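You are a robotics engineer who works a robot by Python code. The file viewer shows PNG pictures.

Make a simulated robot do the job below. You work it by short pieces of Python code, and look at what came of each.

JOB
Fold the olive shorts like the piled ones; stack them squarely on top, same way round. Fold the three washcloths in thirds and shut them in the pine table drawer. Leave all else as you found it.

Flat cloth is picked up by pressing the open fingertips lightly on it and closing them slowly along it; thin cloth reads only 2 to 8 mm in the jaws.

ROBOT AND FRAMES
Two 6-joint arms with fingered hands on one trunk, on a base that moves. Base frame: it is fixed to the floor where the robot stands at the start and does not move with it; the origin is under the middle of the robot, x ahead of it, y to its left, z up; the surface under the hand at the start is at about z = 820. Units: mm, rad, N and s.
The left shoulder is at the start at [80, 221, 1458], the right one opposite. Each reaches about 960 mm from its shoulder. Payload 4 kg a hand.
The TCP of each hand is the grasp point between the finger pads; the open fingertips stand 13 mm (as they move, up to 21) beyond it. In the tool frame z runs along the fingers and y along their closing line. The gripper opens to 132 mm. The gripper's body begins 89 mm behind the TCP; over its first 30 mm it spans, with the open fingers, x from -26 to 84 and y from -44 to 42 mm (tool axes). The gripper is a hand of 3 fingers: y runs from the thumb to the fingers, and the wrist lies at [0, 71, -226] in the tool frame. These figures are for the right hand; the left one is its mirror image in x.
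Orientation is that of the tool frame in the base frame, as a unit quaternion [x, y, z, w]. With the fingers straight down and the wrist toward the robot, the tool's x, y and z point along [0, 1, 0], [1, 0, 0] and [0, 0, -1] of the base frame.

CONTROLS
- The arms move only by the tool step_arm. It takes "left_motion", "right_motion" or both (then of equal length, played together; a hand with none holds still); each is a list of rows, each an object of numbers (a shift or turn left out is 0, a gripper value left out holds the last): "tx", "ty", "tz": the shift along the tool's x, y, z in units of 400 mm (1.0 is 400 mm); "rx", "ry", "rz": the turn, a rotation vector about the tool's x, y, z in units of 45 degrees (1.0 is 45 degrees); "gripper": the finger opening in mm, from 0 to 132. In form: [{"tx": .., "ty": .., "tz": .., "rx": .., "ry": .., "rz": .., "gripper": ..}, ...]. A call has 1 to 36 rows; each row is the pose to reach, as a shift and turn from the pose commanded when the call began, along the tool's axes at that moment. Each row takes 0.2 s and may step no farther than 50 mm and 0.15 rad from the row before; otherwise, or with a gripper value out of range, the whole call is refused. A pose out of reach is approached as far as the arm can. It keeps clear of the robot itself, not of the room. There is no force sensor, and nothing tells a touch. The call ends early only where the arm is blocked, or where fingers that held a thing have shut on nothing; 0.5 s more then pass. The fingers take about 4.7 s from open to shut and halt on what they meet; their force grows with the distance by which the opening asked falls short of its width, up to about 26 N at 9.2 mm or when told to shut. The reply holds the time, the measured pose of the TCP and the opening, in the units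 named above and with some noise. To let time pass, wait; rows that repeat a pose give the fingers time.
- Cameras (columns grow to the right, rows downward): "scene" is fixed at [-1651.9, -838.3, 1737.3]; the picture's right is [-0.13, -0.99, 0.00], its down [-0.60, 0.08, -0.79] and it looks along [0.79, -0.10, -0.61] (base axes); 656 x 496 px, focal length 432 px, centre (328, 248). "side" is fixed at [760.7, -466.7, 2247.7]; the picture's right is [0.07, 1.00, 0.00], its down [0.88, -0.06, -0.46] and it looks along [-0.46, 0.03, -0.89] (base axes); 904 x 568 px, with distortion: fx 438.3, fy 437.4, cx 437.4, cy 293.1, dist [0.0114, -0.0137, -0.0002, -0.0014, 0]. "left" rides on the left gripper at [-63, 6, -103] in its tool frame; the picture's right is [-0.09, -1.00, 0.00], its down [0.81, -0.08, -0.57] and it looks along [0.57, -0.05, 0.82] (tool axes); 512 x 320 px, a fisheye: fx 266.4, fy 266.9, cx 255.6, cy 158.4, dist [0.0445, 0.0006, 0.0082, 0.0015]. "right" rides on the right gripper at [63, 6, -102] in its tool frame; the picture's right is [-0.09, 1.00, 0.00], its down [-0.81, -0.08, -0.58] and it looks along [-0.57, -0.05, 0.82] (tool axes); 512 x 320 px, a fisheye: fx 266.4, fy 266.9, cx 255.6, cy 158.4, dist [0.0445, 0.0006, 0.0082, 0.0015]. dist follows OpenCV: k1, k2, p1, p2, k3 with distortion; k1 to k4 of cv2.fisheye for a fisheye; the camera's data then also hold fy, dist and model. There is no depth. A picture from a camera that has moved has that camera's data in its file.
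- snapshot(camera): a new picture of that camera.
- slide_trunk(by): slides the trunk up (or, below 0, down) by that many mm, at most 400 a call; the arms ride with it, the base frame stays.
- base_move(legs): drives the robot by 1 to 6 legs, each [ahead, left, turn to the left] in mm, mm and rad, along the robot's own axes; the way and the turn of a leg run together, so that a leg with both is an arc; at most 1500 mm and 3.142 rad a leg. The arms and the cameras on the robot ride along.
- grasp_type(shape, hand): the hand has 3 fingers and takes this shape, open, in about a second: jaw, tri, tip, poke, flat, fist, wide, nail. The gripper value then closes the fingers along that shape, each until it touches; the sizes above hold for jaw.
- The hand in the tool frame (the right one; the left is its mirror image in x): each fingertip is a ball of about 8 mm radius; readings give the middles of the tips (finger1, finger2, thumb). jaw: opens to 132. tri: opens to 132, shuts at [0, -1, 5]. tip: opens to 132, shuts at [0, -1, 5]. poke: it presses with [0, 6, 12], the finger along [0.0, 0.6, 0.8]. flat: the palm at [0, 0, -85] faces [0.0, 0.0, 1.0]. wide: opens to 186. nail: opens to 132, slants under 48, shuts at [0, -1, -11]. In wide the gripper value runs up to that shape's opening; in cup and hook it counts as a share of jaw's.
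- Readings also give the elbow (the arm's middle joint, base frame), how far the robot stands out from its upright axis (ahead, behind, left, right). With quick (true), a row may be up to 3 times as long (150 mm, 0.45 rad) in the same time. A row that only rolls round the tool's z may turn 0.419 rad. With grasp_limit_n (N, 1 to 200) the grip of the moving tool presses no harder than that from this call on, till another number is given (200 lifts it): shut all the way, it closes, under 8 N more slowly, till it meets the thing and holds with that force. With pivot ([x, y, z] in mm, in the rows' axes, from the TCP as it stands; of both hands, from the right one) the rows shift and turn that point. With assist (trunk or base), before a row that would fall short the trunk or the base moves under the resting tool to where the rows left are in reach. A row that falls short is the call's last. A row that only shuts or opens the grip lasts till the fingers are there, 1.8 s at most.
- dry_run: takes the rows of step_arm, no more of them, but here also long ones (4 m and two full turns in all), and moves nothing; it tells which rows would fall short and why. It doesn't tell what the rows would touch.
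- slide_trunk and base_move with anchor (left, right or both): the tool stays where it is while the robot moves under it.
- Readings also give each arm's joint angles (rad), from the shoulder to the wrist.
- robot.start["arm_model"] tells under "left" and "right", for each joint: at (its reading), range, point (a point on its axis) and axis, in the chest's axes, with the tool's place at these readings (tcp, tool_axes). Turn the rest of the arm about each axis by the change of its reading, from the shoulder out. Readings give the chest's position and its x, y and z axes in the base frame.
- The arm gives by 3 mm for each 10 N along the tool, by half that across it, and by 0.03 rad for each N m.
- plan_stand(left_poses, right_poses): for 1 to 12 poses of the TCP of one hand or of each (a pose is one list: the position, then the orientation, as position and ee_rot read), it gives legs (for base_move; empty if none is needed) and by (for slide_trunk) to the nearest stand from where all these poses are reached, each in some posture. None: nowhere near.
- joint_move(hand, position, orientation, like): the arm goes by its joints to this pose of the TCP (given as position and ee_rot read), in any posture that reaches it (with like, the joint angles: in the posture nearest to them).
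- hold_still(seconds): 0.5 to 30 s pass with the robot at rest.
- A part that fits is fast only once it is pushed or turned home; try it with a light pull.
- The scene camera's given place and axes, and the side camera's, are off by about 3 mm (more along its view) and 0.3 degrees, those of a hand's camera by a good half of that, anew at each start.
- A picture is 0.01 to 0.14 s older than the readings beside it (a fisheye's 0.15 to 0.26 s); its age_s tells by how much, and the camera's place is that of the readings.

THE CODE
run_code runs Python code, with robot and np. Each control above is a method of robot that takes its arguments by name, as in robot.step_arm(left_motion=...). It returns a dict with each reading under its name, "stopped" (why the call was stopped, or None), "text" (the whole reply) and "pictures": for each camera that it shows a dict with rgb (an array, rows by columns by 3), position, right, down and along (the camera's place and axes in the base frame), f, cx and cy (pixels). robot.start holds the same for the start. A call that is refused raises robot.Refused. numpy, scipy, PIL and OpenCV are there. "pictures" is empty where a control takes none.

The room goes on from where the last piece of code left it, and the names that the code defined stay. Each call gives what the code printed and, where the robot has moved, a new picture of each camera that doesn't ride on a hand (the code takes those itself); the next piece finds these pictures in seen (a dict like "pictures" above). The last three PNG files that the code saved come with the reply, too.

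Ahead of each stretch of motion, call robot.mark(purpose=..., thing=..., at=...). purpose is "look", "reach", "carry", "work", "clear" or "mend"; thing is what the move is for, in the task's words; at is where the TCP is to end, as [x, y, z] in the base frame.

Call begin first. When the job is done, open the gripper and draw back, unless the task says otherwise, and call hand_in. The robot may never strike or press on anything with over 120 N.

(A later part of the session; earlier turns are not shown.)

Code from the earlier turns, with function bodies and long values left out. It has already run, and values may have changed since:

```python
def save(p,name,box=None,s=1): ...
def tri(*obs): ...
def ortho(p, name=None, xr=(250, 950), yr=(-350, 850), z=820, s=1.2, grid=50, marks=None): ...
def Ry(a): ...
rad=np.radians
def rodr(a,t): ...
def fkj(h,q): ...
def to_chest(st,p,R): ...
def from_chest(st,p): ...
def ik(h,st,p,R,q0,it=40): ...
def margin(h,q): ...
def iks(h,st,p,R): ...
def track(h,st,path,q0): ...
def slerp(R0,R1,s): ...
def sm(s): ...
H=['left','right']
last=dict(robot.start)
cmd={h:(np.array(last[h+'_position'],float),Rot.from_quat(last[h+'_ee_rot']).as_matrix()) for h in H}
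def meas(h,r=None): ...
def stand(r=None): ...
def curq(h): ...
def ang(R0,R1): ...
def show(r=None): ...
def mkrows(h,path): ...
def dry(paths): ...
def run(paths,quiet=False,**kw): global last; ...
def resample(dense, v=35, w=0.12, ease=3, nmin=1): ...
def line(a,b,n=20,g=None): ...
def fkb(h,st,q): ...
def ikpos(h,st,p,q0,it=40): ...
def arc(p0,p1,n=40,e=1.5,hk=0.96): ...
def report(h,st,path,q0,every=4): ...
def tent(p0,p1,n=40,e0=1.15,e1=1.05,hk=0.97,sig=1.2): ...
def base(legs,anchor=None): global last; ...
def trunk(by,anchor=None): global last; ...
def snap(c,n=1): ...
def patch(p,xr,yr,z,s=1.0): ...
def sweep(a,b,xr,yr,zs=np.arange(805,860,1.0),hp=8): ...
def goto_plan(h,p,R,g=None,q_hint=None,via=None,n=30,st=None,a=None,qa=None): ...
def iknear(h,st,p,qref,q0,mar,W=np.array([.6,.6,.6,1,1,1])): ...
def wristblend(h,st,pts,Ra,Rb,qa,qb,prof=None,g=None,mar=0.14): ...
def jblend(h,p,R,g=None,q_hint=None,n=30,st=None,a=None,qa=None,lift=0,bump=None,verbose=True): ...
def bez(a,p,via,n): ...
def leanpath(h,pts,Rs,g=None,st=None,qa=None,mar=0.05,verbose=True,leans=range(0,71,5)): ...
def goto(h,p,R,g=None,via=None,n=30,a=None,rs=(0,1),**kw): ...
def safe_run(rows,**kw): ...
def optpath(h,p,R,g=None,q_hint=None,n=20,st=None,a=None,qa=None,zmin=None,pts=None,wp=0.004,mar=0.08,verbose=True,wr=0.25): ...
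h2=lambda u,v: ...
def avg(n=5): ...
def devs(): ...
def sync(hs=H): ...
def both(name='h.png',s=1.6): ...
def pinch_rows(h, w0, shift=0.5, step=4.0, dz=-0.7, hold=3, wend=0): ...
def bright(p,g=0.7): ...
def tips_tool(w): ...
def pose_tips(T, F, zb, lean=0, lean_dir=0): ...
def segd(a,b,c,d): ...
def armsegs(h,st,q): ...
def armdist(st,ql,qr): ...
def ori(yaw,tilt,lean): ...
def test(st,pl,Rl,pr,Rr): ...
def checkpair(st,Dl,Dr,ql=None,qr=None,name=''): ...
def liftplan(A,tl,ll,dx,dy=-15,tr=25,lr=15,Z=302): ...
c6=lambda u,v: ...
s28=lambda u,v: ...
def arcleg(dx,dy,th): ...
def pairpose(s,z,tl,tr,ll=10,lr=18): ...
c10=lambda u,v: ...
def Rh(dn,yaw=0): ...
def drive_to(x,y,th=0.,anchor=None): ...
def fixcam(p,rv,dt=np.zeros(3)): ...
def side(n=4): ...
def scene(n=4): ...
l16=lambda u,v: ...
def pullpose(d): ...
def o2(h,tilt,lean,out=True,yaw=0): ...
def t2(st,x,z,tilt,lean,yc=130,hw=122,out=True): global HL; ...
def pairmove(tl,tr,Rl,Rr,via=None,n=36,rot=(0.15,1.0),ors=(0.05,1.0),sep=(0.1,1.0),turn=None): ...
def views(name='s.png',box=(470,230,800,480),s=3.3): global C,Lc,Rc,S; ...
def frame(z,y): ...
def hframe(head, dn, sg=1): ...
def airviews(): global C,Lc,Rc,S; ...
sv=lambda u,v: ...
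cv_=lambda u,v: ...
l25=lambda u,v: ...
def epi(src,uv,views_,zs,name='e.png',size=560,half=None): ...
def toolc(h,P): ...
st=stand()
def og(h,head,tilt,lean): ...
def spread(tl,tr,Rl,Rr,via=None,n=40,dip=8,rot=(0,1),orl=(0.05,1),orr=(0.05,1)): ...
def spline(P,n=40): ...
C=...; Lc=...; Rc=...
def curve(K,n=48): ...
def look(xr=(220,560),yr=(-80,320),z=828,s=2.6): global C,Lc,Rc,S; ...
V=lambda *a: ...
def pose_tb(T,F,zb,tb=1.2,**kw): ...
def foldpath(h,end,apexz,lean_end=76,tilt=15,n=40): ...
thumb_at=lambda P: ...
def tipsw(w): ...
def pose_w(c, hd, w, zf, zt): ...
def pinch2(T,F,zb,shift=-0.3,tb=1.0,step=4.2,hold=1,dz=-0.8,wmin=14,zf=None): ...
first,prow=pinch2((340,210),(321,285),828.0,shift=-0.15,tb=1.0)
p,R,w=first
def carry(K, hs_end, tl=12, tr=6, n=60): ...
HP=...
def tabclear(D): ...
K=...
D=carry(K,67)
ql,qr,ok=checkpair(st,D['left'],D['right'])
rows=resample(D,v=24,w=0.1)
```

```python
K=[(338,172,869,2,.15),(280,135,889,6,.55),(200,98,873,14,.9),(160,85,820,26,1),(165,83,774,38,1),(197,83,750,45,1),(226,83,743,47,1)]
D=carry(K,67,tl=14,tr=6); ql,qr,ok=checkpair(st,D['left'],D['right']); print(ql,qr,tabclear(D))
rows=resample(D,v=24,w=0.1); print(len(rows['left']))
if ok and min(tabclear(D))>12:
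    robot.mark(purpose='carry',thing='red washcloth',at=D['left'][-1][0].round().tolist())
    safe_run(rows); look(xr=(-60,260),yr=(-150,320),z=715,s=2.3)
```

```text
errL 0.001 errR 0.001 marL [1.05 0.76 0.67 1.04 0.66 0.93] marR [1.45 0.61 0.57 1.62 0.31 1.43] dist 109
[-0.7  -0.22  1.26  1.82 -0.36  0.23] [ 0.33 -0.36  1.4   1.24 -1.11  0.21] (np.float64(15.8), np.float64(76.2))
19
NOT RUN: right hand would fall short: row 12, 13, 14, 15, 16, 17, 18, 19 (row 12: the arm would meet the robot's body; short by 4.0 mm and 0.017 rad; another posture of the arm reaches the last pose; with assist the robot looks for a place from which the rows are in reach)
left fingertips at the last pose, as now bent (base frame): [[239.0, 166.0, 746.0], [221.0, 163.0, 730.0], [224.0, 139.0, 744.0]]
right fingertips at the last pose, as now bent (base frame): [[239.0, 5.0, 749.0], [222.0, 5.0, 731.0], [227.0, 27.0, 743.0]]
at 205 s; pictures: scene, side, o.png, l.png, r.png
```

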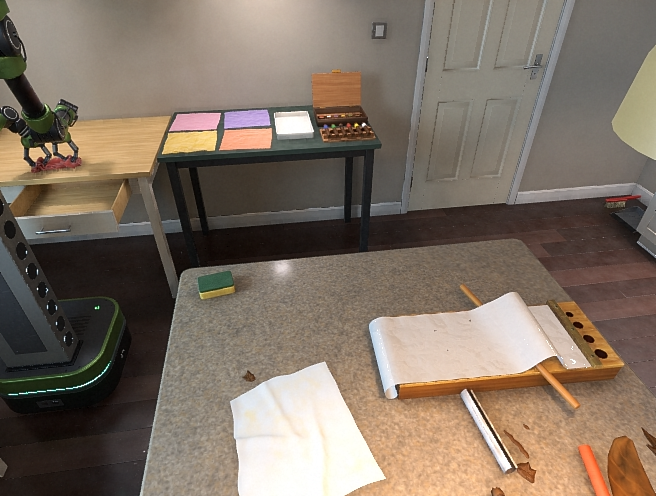

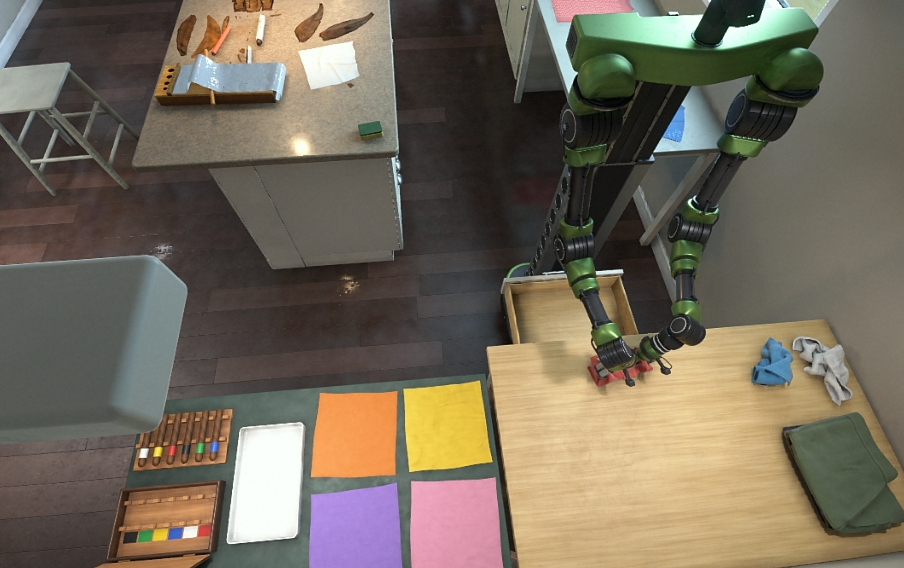

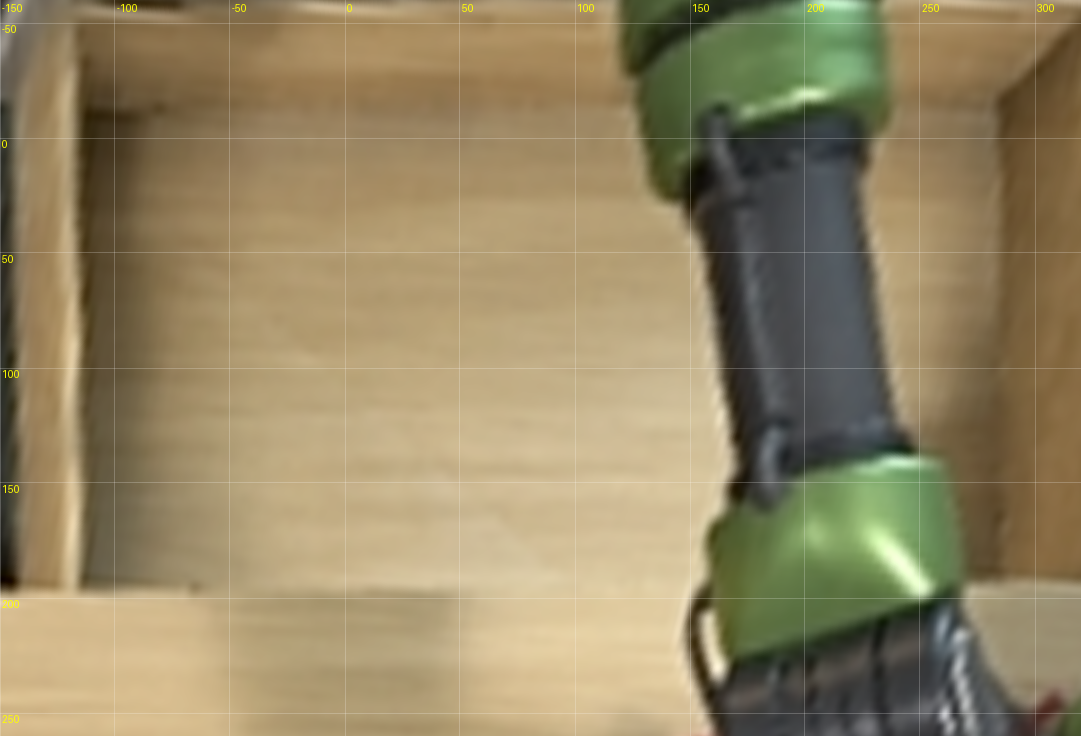

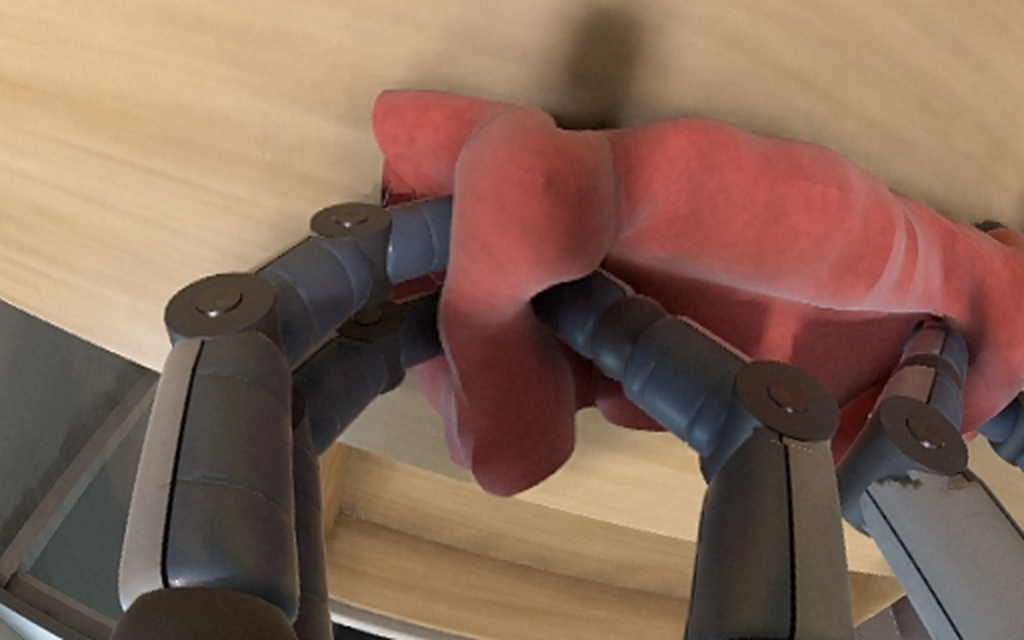

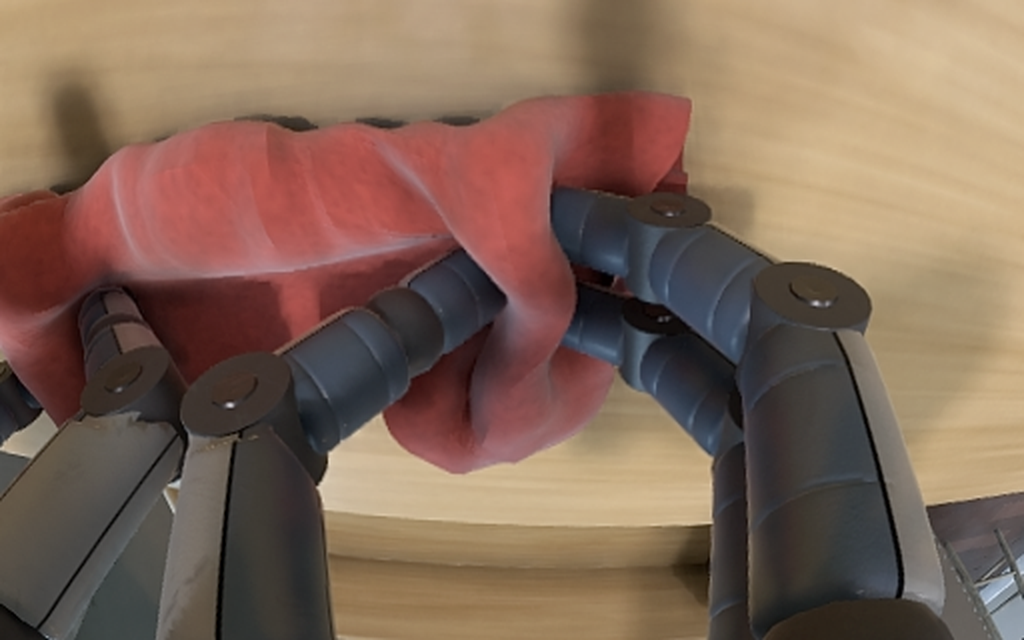

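```python
yd=118
K=[(338,176,869,2,.15),(280,152,889,6,.55),(200,128,873,14,.9),(160,yd+1,820,26,1),(165,yd,774,38,1),(197,yd,750,45,1),(226,yd,743,47,1)]
D=carry(K,67,tl=16,tr=0); ql,qr,ok=checkpair(st,D['left'],D['right']); print(ql,qr,tabclear(D))
rows=resample(D,v=24,w=0.1); print(len(rows['left']))
if ok and min(tabclear(D))>12:
    robot.mark(purpose='carry',thing='red washcloth',at=D['left'][-1][0].round().tolist())
    if safe_run(rows): look(xr=(-60,260),yr=(-150,320),z=715,s=2.3)
```

```text
errL 0.001 errR 0.001 marL [1.22 0.7  0.65 1.12 0.65 0.93] marR [1.7  0.57 0.54 1.56 0.34 1.38] dist 109
[-0.54 -0.27  1.28  1.74 -0.53  0.23] [ 0.   -0.41  1.45  1.31 -0.73  0.34] (np.float64(15.2), np.float64(75.6))
19
t 209.8 stopped: None stand [-184.4  203.    -0.  1463.2]
  left [225.4 185.7 742.4] dev [ 0.34  0.71 -0.6 ] ang 0.006 w 17.9 q [-0.52 -0.25  1.26  1.74 -0.55  0.22] tips [[-12.1, 12.7, 2.5], [11.3, 10.2, 2.1], [-0.7, -14.1, 2.7]]
  right [226.1  51.5 742.1] dev [-0.84  0.49 -0.9 ] ang 0.004 w 14.6 q [ 0.01 -0.39  1.43  1.32 -0.73  0.32] tips [[12.0, 10.4, 4.2], [-12.0, 11.4, 3.2], [0.2, -10.3, 1.3]]
at 210 s; pictures: scene, side, o.png, l.png, r.png
```

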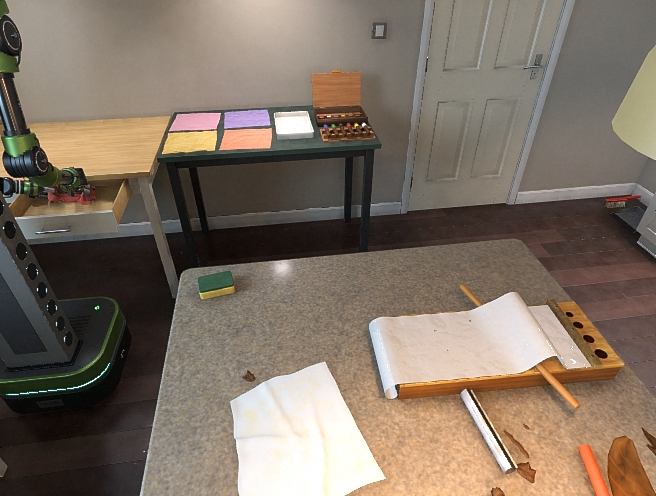

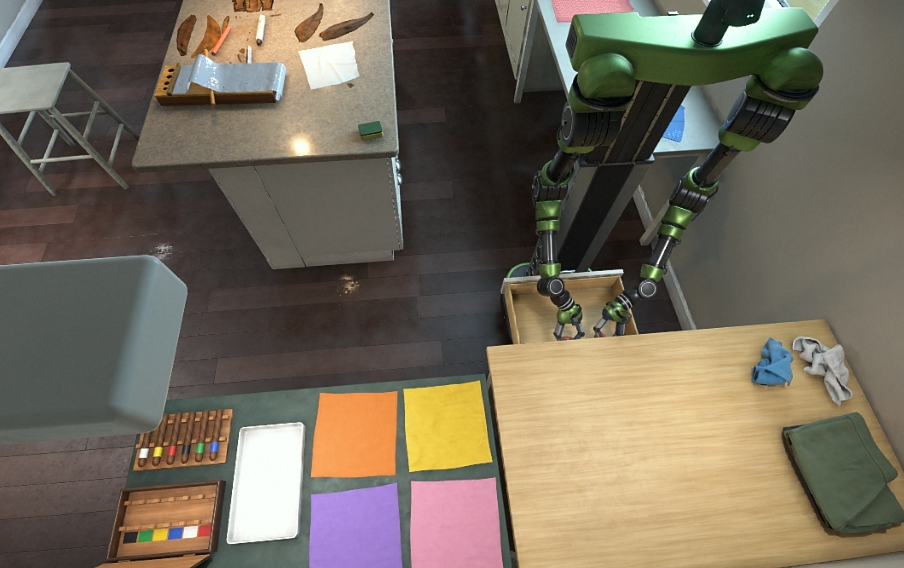

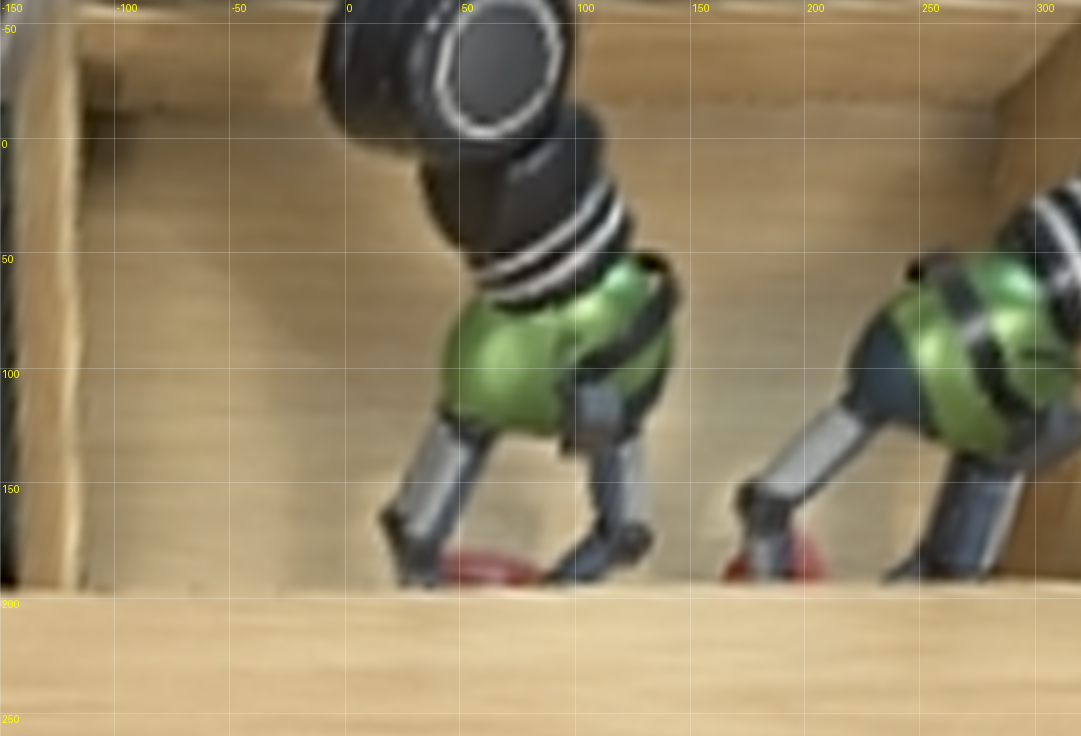

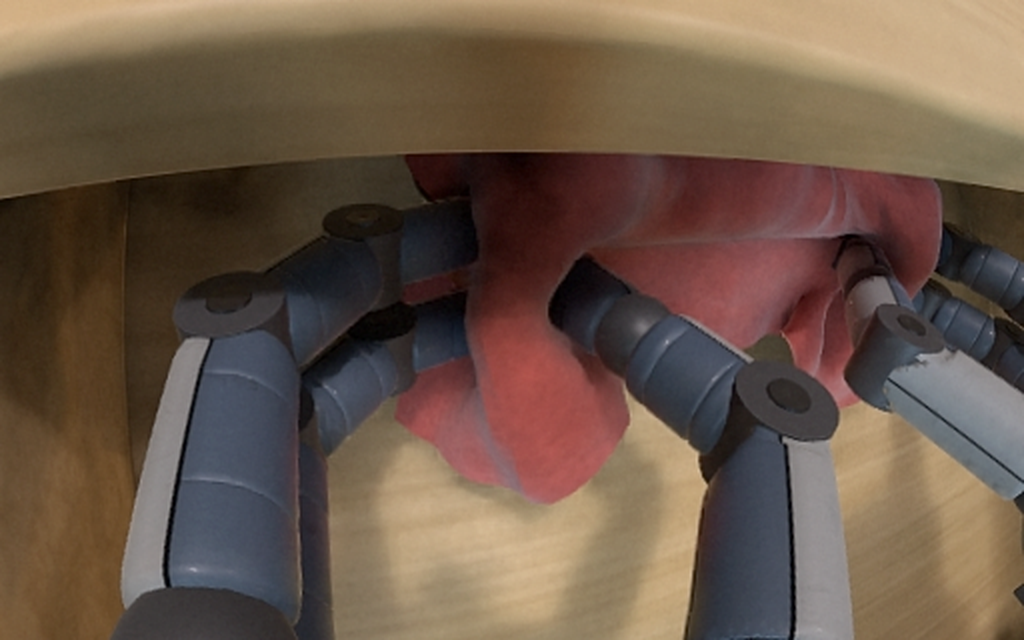

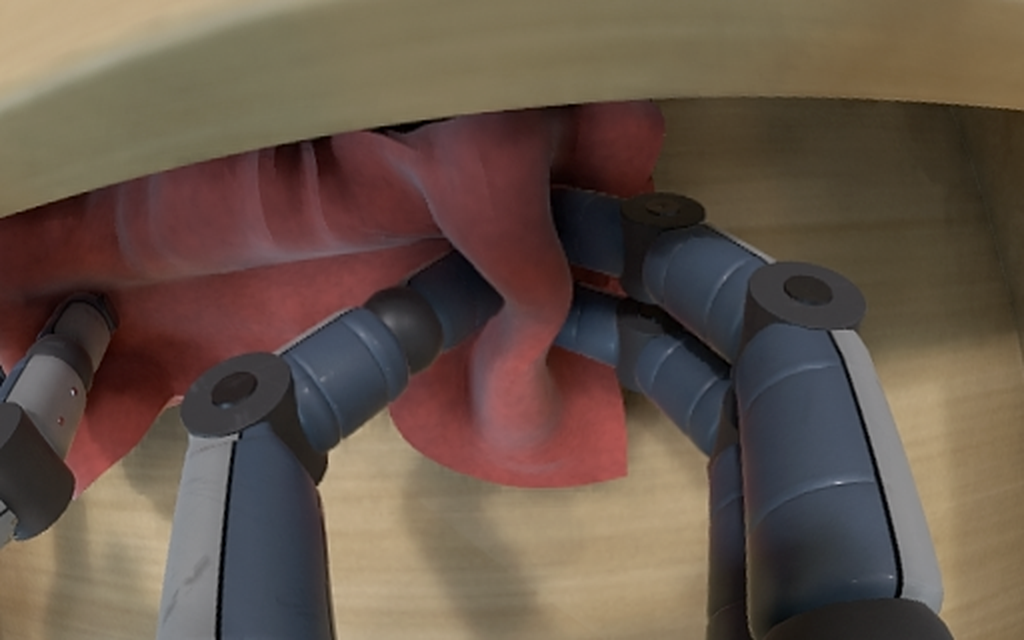

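```python
rel={}
for h,sg in (('left',1),('right',-1)):
    p,R=cmd[h]; rel[h]=[]
    for i,w in enumerate((22,28,34,40,46,52)):
        rel[h].append((p+V(-i*1.2,sg*(i+1)*2.6,0.8*i),R,float(w)))
    a=rel[h][-1]
    rel[h]+=resample({h:line(a[:2],(a[0]+V(-52,sg*6,38),Ry(rad(10))@R),g=None)},v=18,w=0.1,ease=2)[h]
print(tabclear(rel))
robot.mark(purpose='clear',thing='red washcloth',at=rel['left'][-1][0].round().tolist())
if safe_run(rel): look(xr=(-60,260),yr=(-150,320),z=715,s=2.3); save(bright(C,.7),'o.png',(10,160,130,225),10)
```

```text
(np.float64(15.2), np.float64(79.6))
t 213.9 stopped: None stand [-184.4  203.    -0.  1463.2]
  left [166.5 208.9 785.2] dev [-0.56  2.31  0.2 ] ang 0.002 w 51.0 q [-0.5  -0.44  1.62  1.31 -0.62  0.81] tips [[-11.9, 34.1, 5.2], [12.2, 34.0, 6.4], [0.4, -34.8, 4.0]]
  right [169.6  30.  785. ] dev [0.66 0.59 0.  ] ang 0.003 w 51.2 q [ 0.16 -0.55  1.75  1.01 -0.99  0.67] tips [[11.8, 34.2, 5.9], [-12.8, 34.0, 4.6], [-0.8, -34.9, 3.6]]
at 214 s; pictures: scene, side, l.png, r.png, o.png
```

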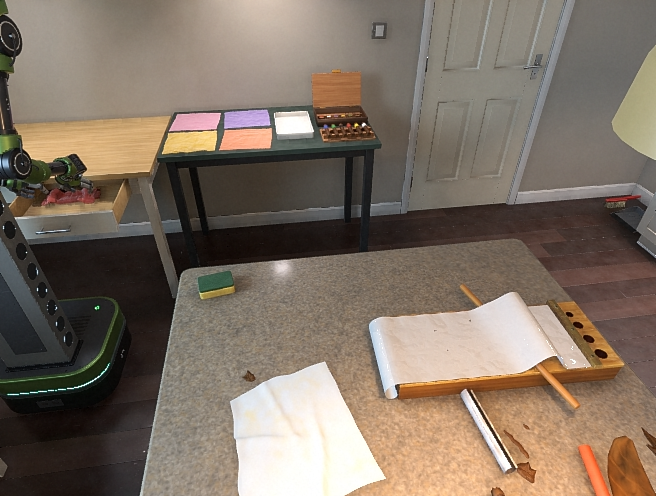

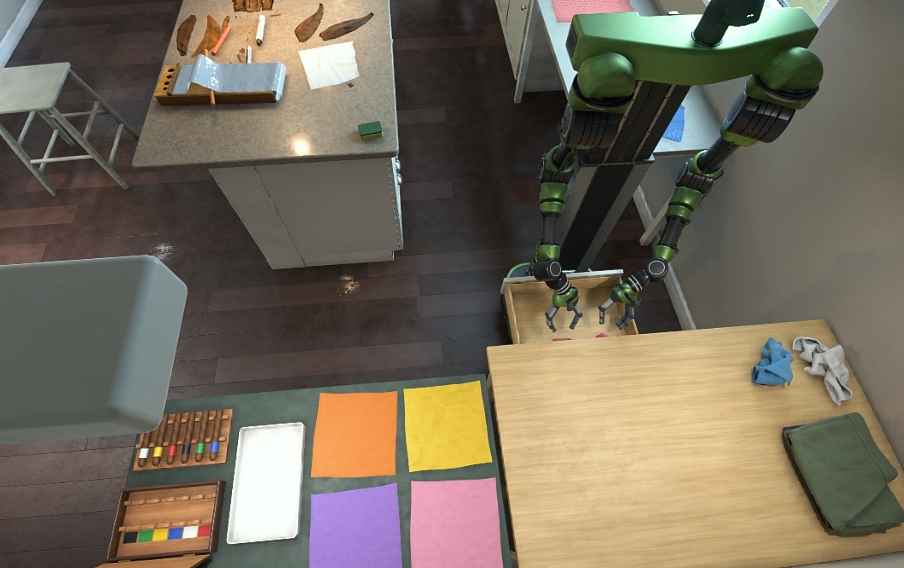

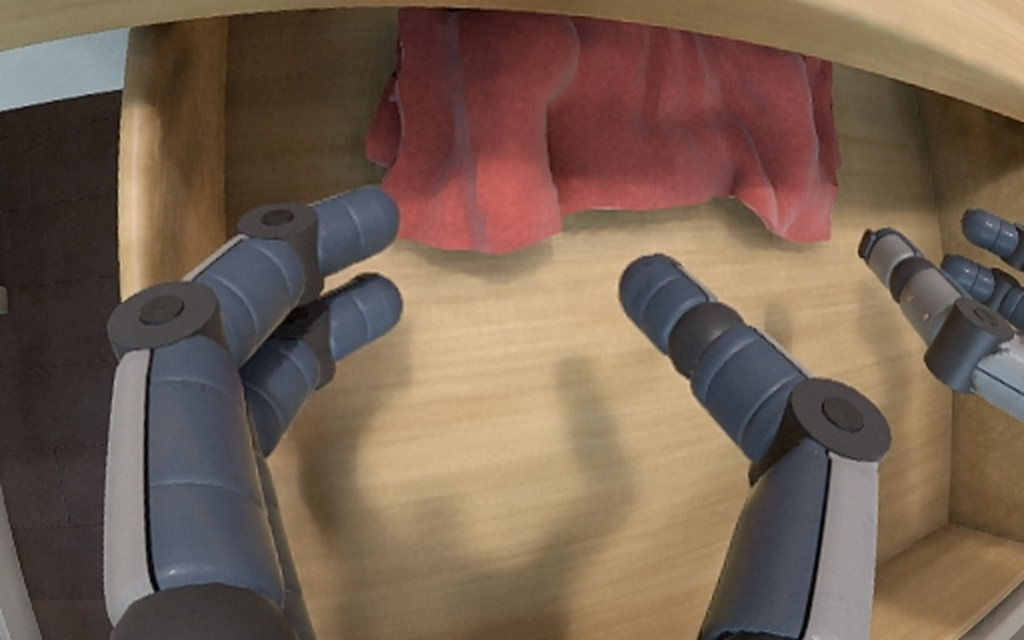

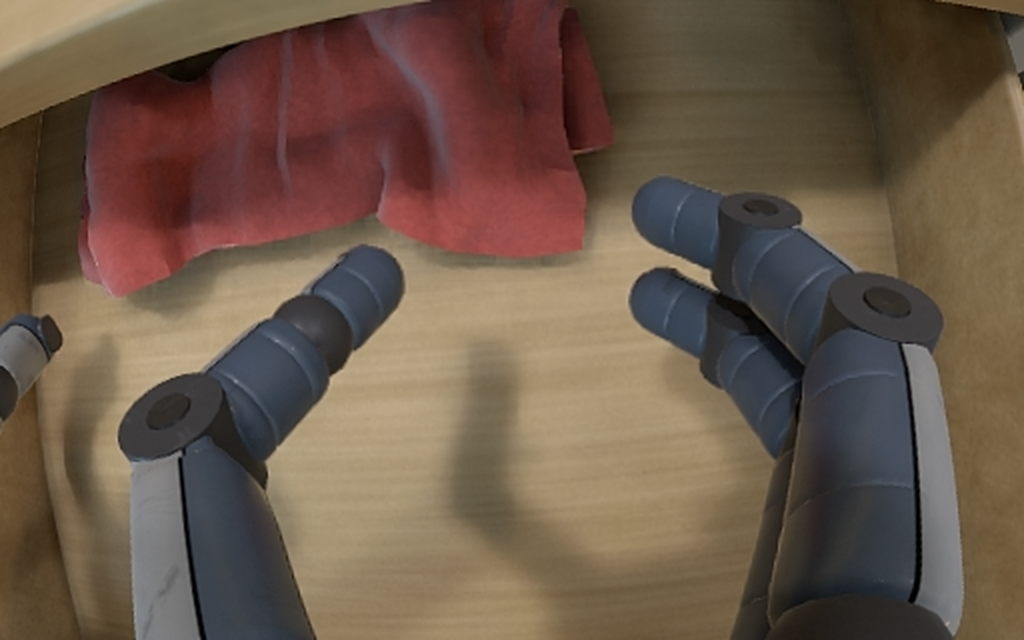

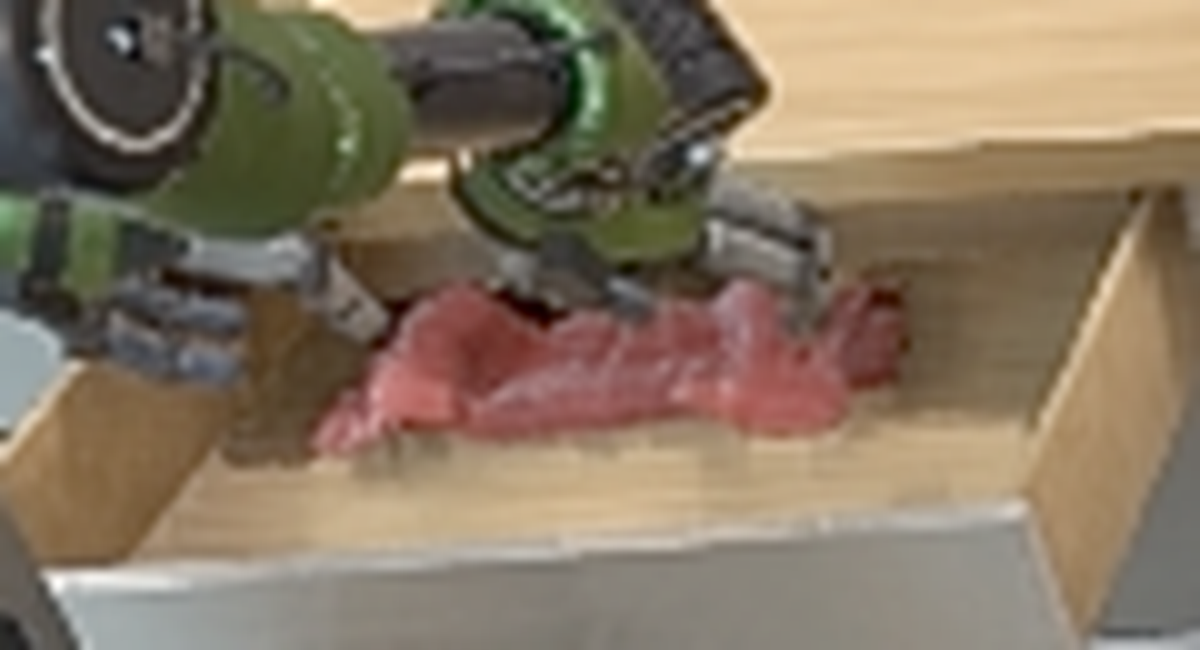

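```python
ortho(bright(Lc,.6),'l.png',(150,340),(-70,310),z=714,s=3); ortho(bright(Rc,.6),'r.png',(150,340),(-70,310),z=714,s=3)
for nm,a,b in [('R hem corner',(830,240),(583,248)),('R fold1',(840,165),(612,147)),('ridge hem R',(735,196),(380,212)),('L hump hem',(497,254),(118,296))]:
    print(nm,tri((Lc,np.array(a)/2-.25),(Rc,np.array(b)/2-.25)))
```

```text
R hem corner (array([187.7 ,   6.57, 705.75]), [1.6899642666196186, 1.6899642666195889])
R fold1 (array([227.62,  -8.14, 708.66]), [0.057870296154930244, 0.0578702961548261])
ridge hem R (array([206.44,  81.02, 716.3 ]), [1.308337213712208, 1.3083372137121738])
L hump hem (array([183.48, 196.62, 729.19]), [1.8747516614980904, 1.8747516614981719])
at 214 s; pictures: l.png, r.png
```

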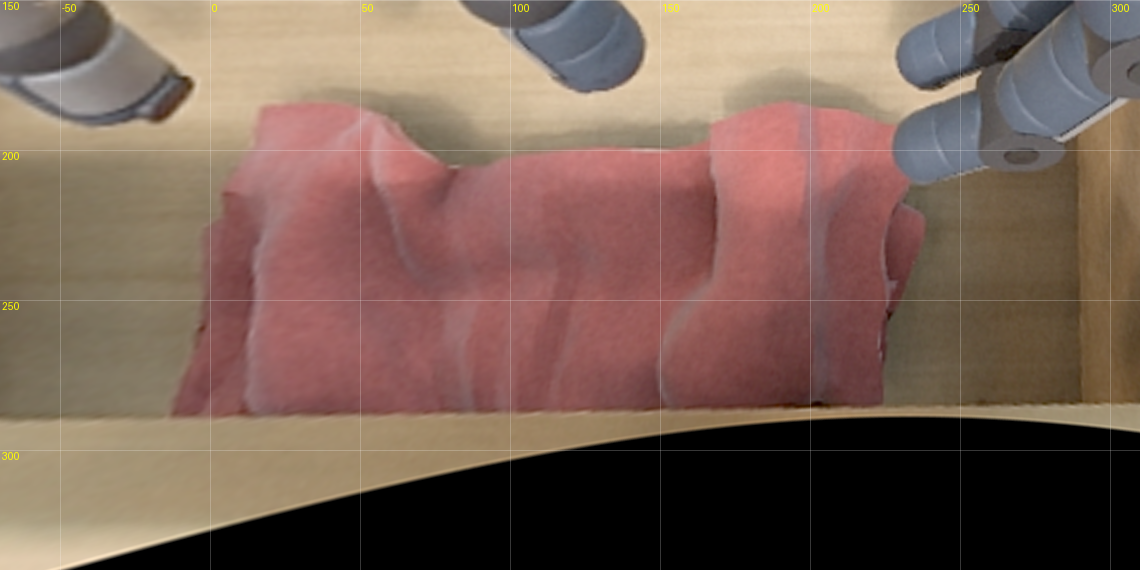

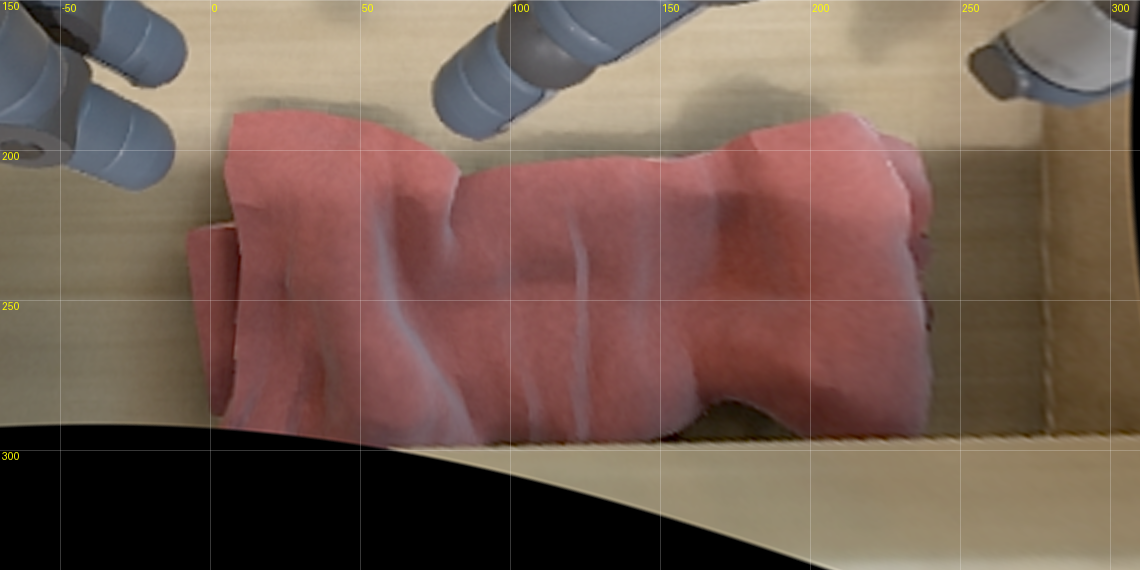

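```python
def low_at(h,P,R,w):
    t=tips_tool(w)[:2]@R.T; k=t[np.argmin(t[:,2])]
    return V(P[0],P[1],P[2]+8)-k
Rs_={'left':og('left',90,12,55),'right':og('right',90,-3,55)}
ct={'left':V(238,220,712.5),'right':V(243,20,712.5)}; sl={'left':V(0,27,0),'right':V(0,-14,0)}
P1={h:low_at(h,ct[h],Rs_[h],52) for h in H}; print(P1)
D={h:goto(h,P1[h],Rs_[h],via=[cmd[h][0]+V(25,0,-15),P1[h]+V(-4,0,28)],rs=(0,.6)) for h in H}
ql,qr,ok=checkpair(st,D['left'],D['right']); print(tabclear(D))
r1=resample(D,v=15,w=0.1)
r2=resample({h:line((P1[h],Rs_[h]),(P1[h]+sl[h],Rs_[h])) for h in H},v=7,ease=2)
print(dry({h:r1[h]+r2[h] for h in H}))
```

```text
{'left': array([234.93, 187.82, 737.3 ]), 'right': array([247.09,  54.23, 732.29])}
left lean 0 err 0.001 q [-0.62 -0.24  1.18  2.15 -0.42 -0.26] margins [1.22 0.71 0.97 0.74 1.46 2.29] OK
right lean 0 err 0.001 q [-0.09 -0.35  1.29  1.65 -0.58 -0.03] margins [1.72 0.59 0.84 1.24 1.07 2.41] OK
 errL 0.001 errR 0.001 marL [1.22 0.69 0.93 0.71 1.41 2.19] marR [1.7  0.58 0.8  1.21 1.01 2.34] dist 133
(np.float64(8.3), np.float64(52.9))
every row is in reach
left fingertips at the last pose, as now bent (base frame): [[252.0, 248.0, 740.0], [239.0, 248.0, 720.0], [232.0, 181.0, 739.0]]
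right fingertips at the last pose, as now bent (base frame): [[258.0, 6.0, 740.0], [243.0, 6.0, 720.0], [252.0, 75.0, 729.0]]
at 214 s; pictures: scene, side
```

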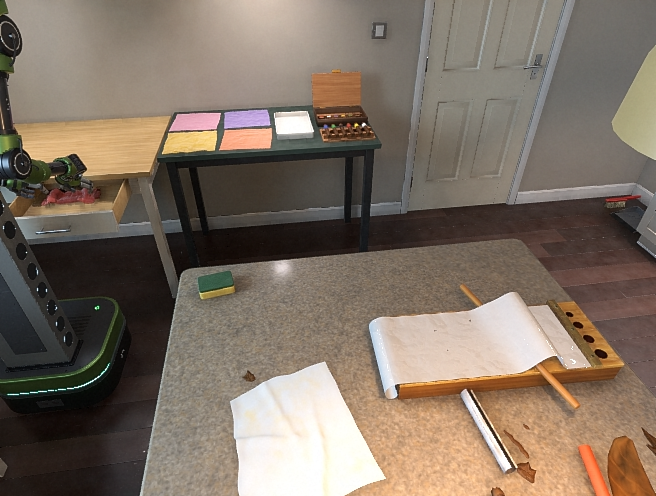

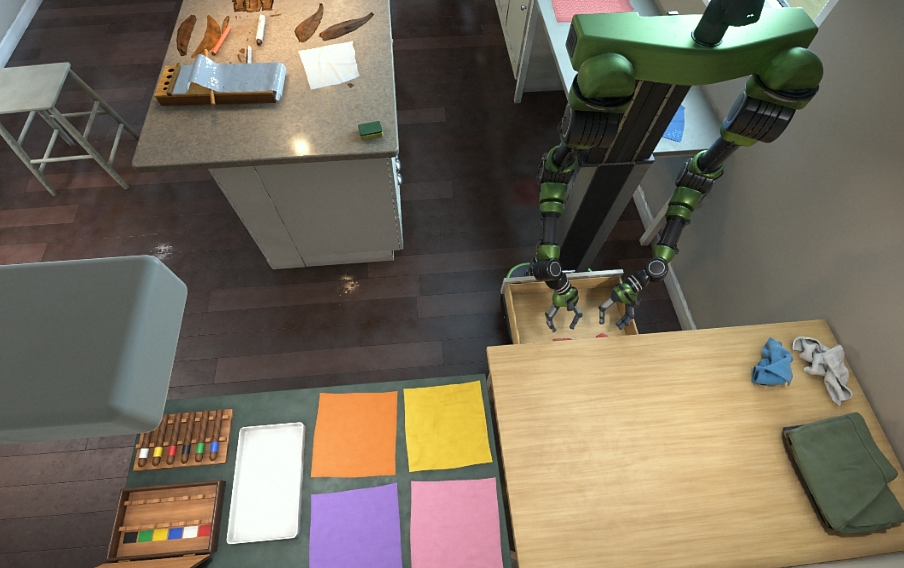

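```python
Rs_={'left':og('left',90,9,54),'right':og('right',90,-3,57)}
ct={'left':V(236,220,712.5),'right':V(238,20,712.5)}; sl={'left':V(0,13,0),'right':V(0,-27,0)}
P1={h:low_at(h,ct[h],Rs_[h],52) for h in H}; print(P1)
D={h:goto(h,P1[h],Rs_[h],via=[cmd[h][0]+V(20,0,-20),P1[h]+V(-8,0,24)],rs=(0,.55)) for h in H}
ql,qr,ok=checkpair(st,D['left'],D['right']); print(tabclear(D))
r1=resample(D,v=15,w=0.1)
r2=resample({h:line((P1[h],Rs_[h]),(P1[h]+sl[h],Rs_[h])) for h in H},v=7,ease=2)
if ok and min(tabclear(D))>12 and 'every row' in dry({h:r1[h]+r2[h] for h in H}):
    robot.mark(purpose='work',thing='red washcloth',at=(P1['right']+sl['right']).round().tolist())
    run(r1); run(r2); look(xr=(-60,260),yr=(-150,320),z=715,s=2.3); save(bright(C,.7),'o.png',(10,160,130,225),10)
```

```text
{'left': array([234.6 , 187.23, 736.35]), 'right': array([241.67,  54.23, 732.42])}
left lean 0 err 0.001 q [-0.68 -0.24  1.2   2.21 -0.32 -0.27] margins [1.14 0.71 0.97 0.68 1.49 2.28] OK
right lean 0 err 0.001 q [-0.1  -0.36  1.27  1.75 -0.58 -0.15] margins [1.72 0.59 0.85 1.13 1.08 2.44] OK
 errL 0.001 errR 0.001 marL [1.14 0.69 0.93 0.65 1.41 2.19] marR [1.7  0.58 0.8  1.11 1.01 2.34] dist 132
(np.float64(16.1), np.float64(48.5))
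t 216.1 stopped: None stand [-184.4  203.    -0.  1463.2]
  left [234.7 189.1 736.6] dev [0.1  1.87 0.25] ang 0.006 w 51.0 q [-0.65 -0.22  1.18  2.16 -0.35 -0.24] tips [[-11.9, 34.1, 5.2], [12.2, 34.0, 6.4], [0.4, -34.8, 4.0]]
  right [242.9  54.5 732.2] dev [ 1.23  0.27 -0.22] ang 0.004 w 51.2 q [-0.09 -0.34  1.25  1.76 -0.58 -0.16] tips [[11.8, 34.2, 5.9], [-12.8, 34.0, 4.6], [-0.8, -34.9, 3.6]]
t 217.8 stopped: None stand [-184.3  203.    -0.  1463.2]
  left [234.6 201.6 736.5] dev [0.   1.37 0.15] ang 0.006 w 51.0 q [-0.6  -0.24  1.19  2.09 -0.38 -0.19] tips [[-11.9, 34.1, 5.2], [11.7, 33.9, 4.5], [0.4, -34.8, 4.0]]
  right [242.4  27.8 731.5] dev [ 0.73  0.57 -0.92] ang 0.004 w 51.2 q [ 0.08 -0.34  1.25  1.63 -0.71 -0.14] tips [[11.8, 34.2, 5.9], [-12.8, 34.0, 4.6], [-0.8, -34.9, 3.6]]
at 218 s; pictures: scene, side, l.png, r.png, o.png
```

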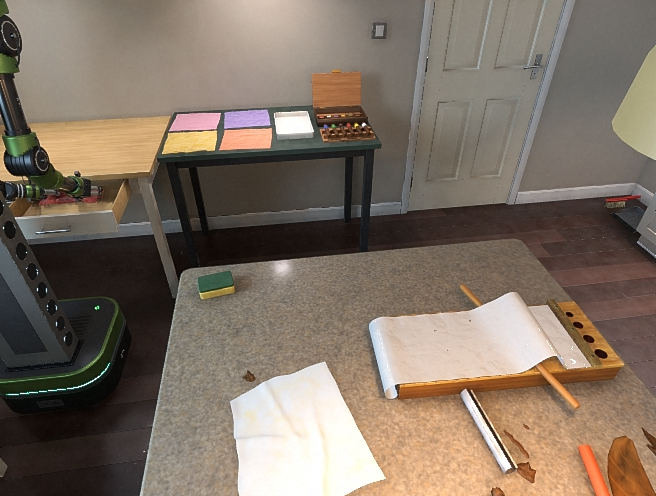

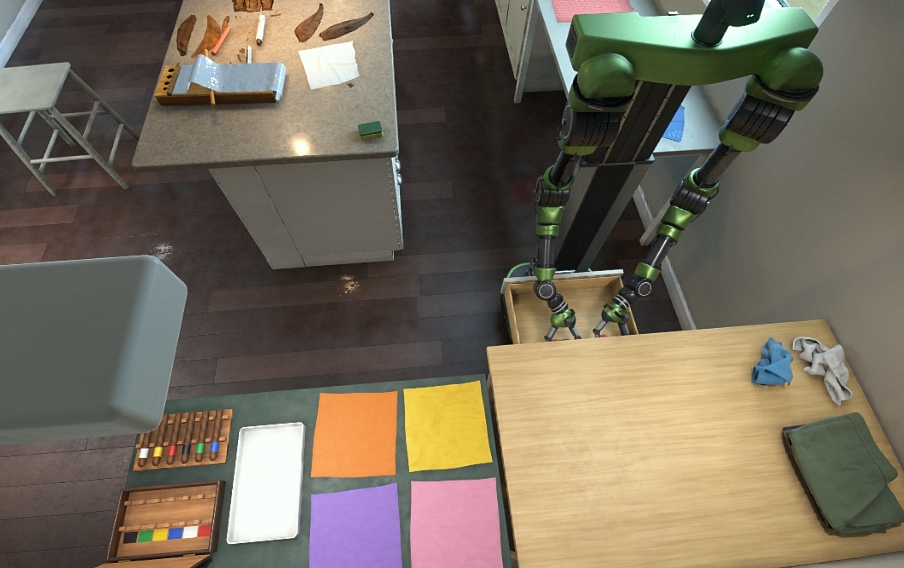

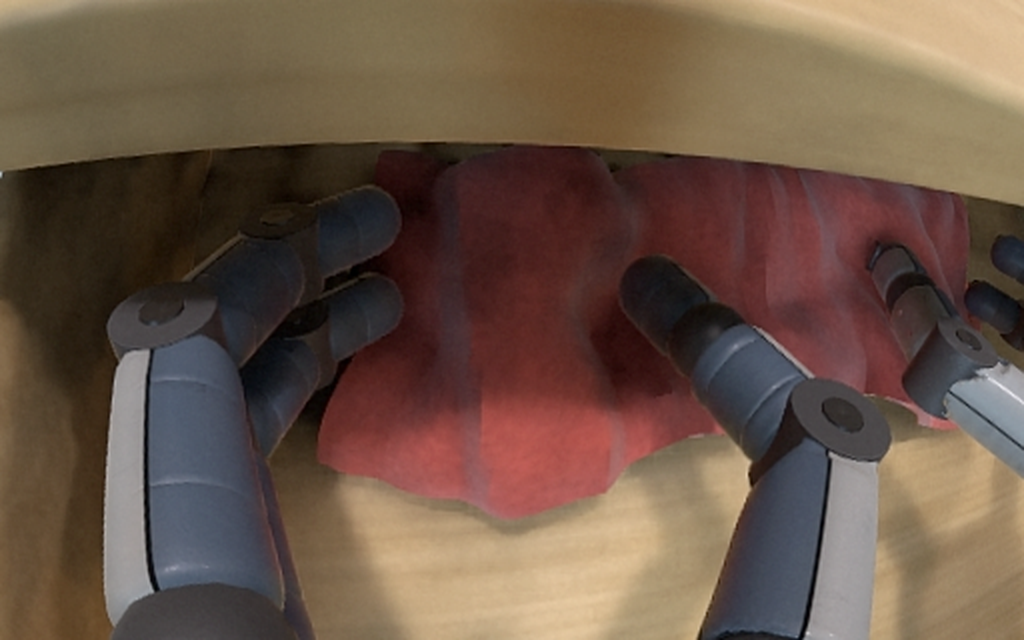

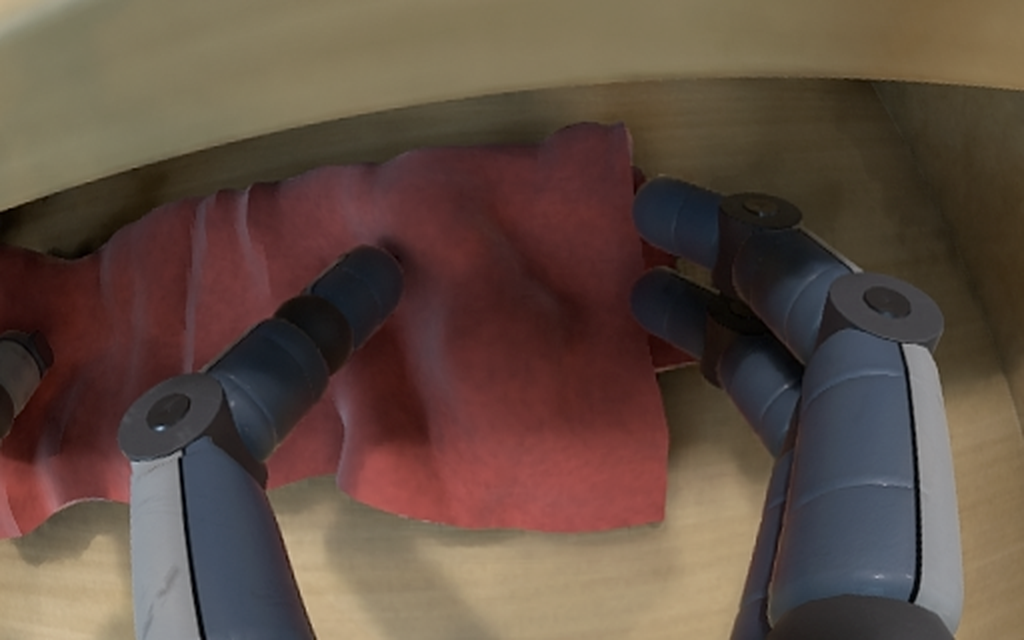

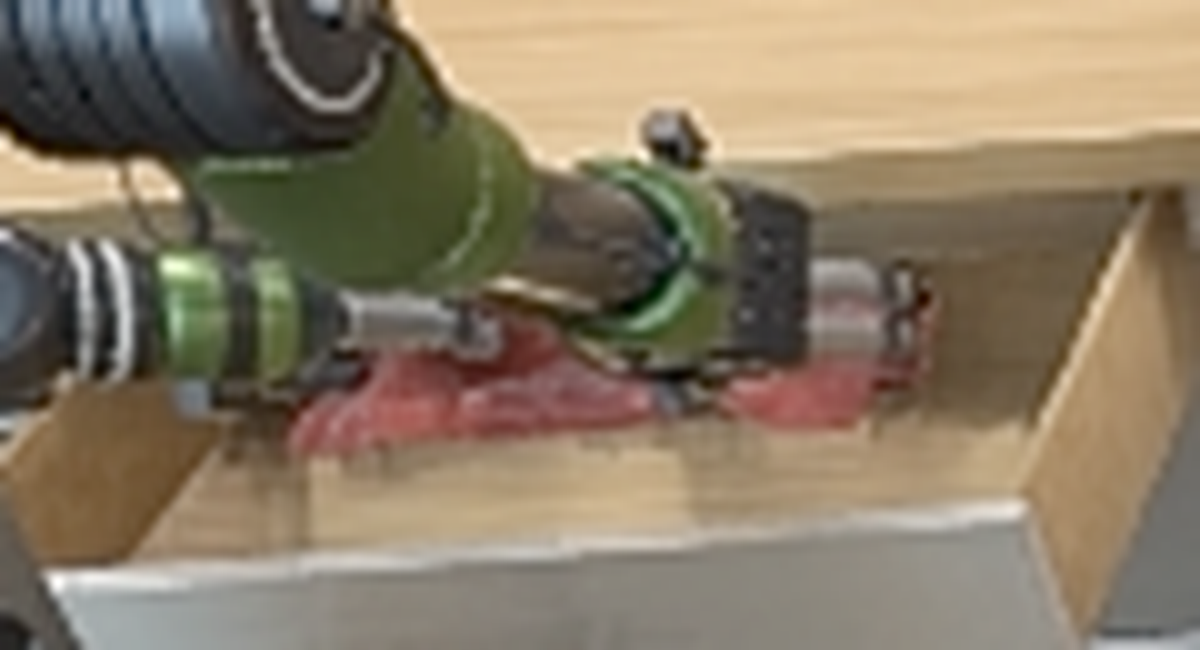

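```python
pl,Rl=cmd['left']; pr,Rr=cmd['right']
rows={'left':[(pl+V(0,0,-2.5),Rl,None),(pl+V(0,0,-4),Rl,None)],'right':[(pr+V(0,0,-4),Rr,None),(pr+V(0,0,-7),Rr,None)]}
print(tabclear(rows)); safe_run(rows)
```

```text
(np.float64(18.8), np.float64(46.4))
t 218.6 stopped: None stand [-184.4  203.    -0.  1463.3]
  left [234.5 201.8 732.3] dev [-0.1   1.57 -0.05] ang 0.004 w 51.0 q [-0.6  -0.23  1.17  2.12 -0.39 -0.22] tips [[-11.9, 34.1, 5.2], [12.0, 32.8, 4.4], [0.4, -34.8, 4.0]]
  right [242.8  27.6 725.6] dev [1.13 0.37 0.18] ang 0.004 w 51.2 q [ 0.08 -0.33  1.21  1.66 -0.71 -0.17] tips [[11.8, 34.2, 5.9], [-12.8, 34.0, 4.6], [-0.8, -34.9, 3.6]]
at 219 s; pictures: scene, side
```

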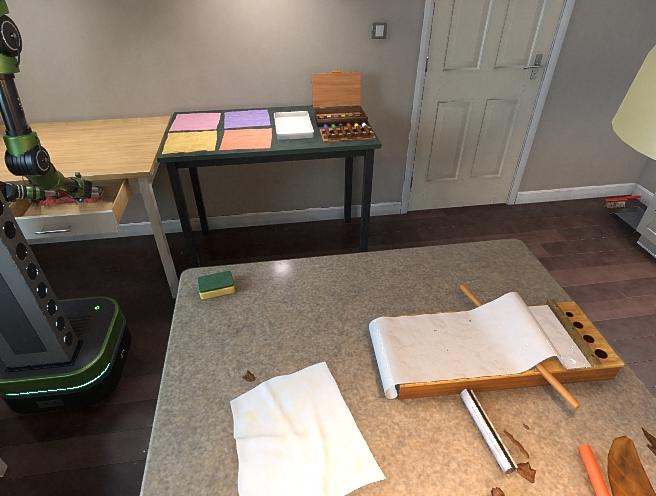

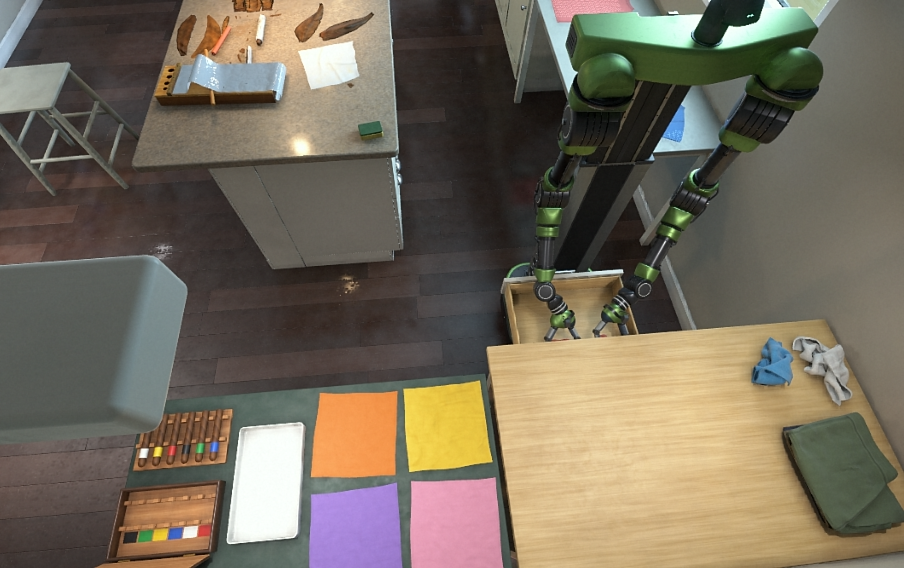

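```python
Lc2=snap('left',5); Rc2=snap('right',5)
save(bright(Lc2,.55),'l.png',(110,50,400,280),4); save(bright(Rc2,.55),'r.png',(140,40,430,280),4)
```

```text
at 219 s; pictures: l.png, r.png
```

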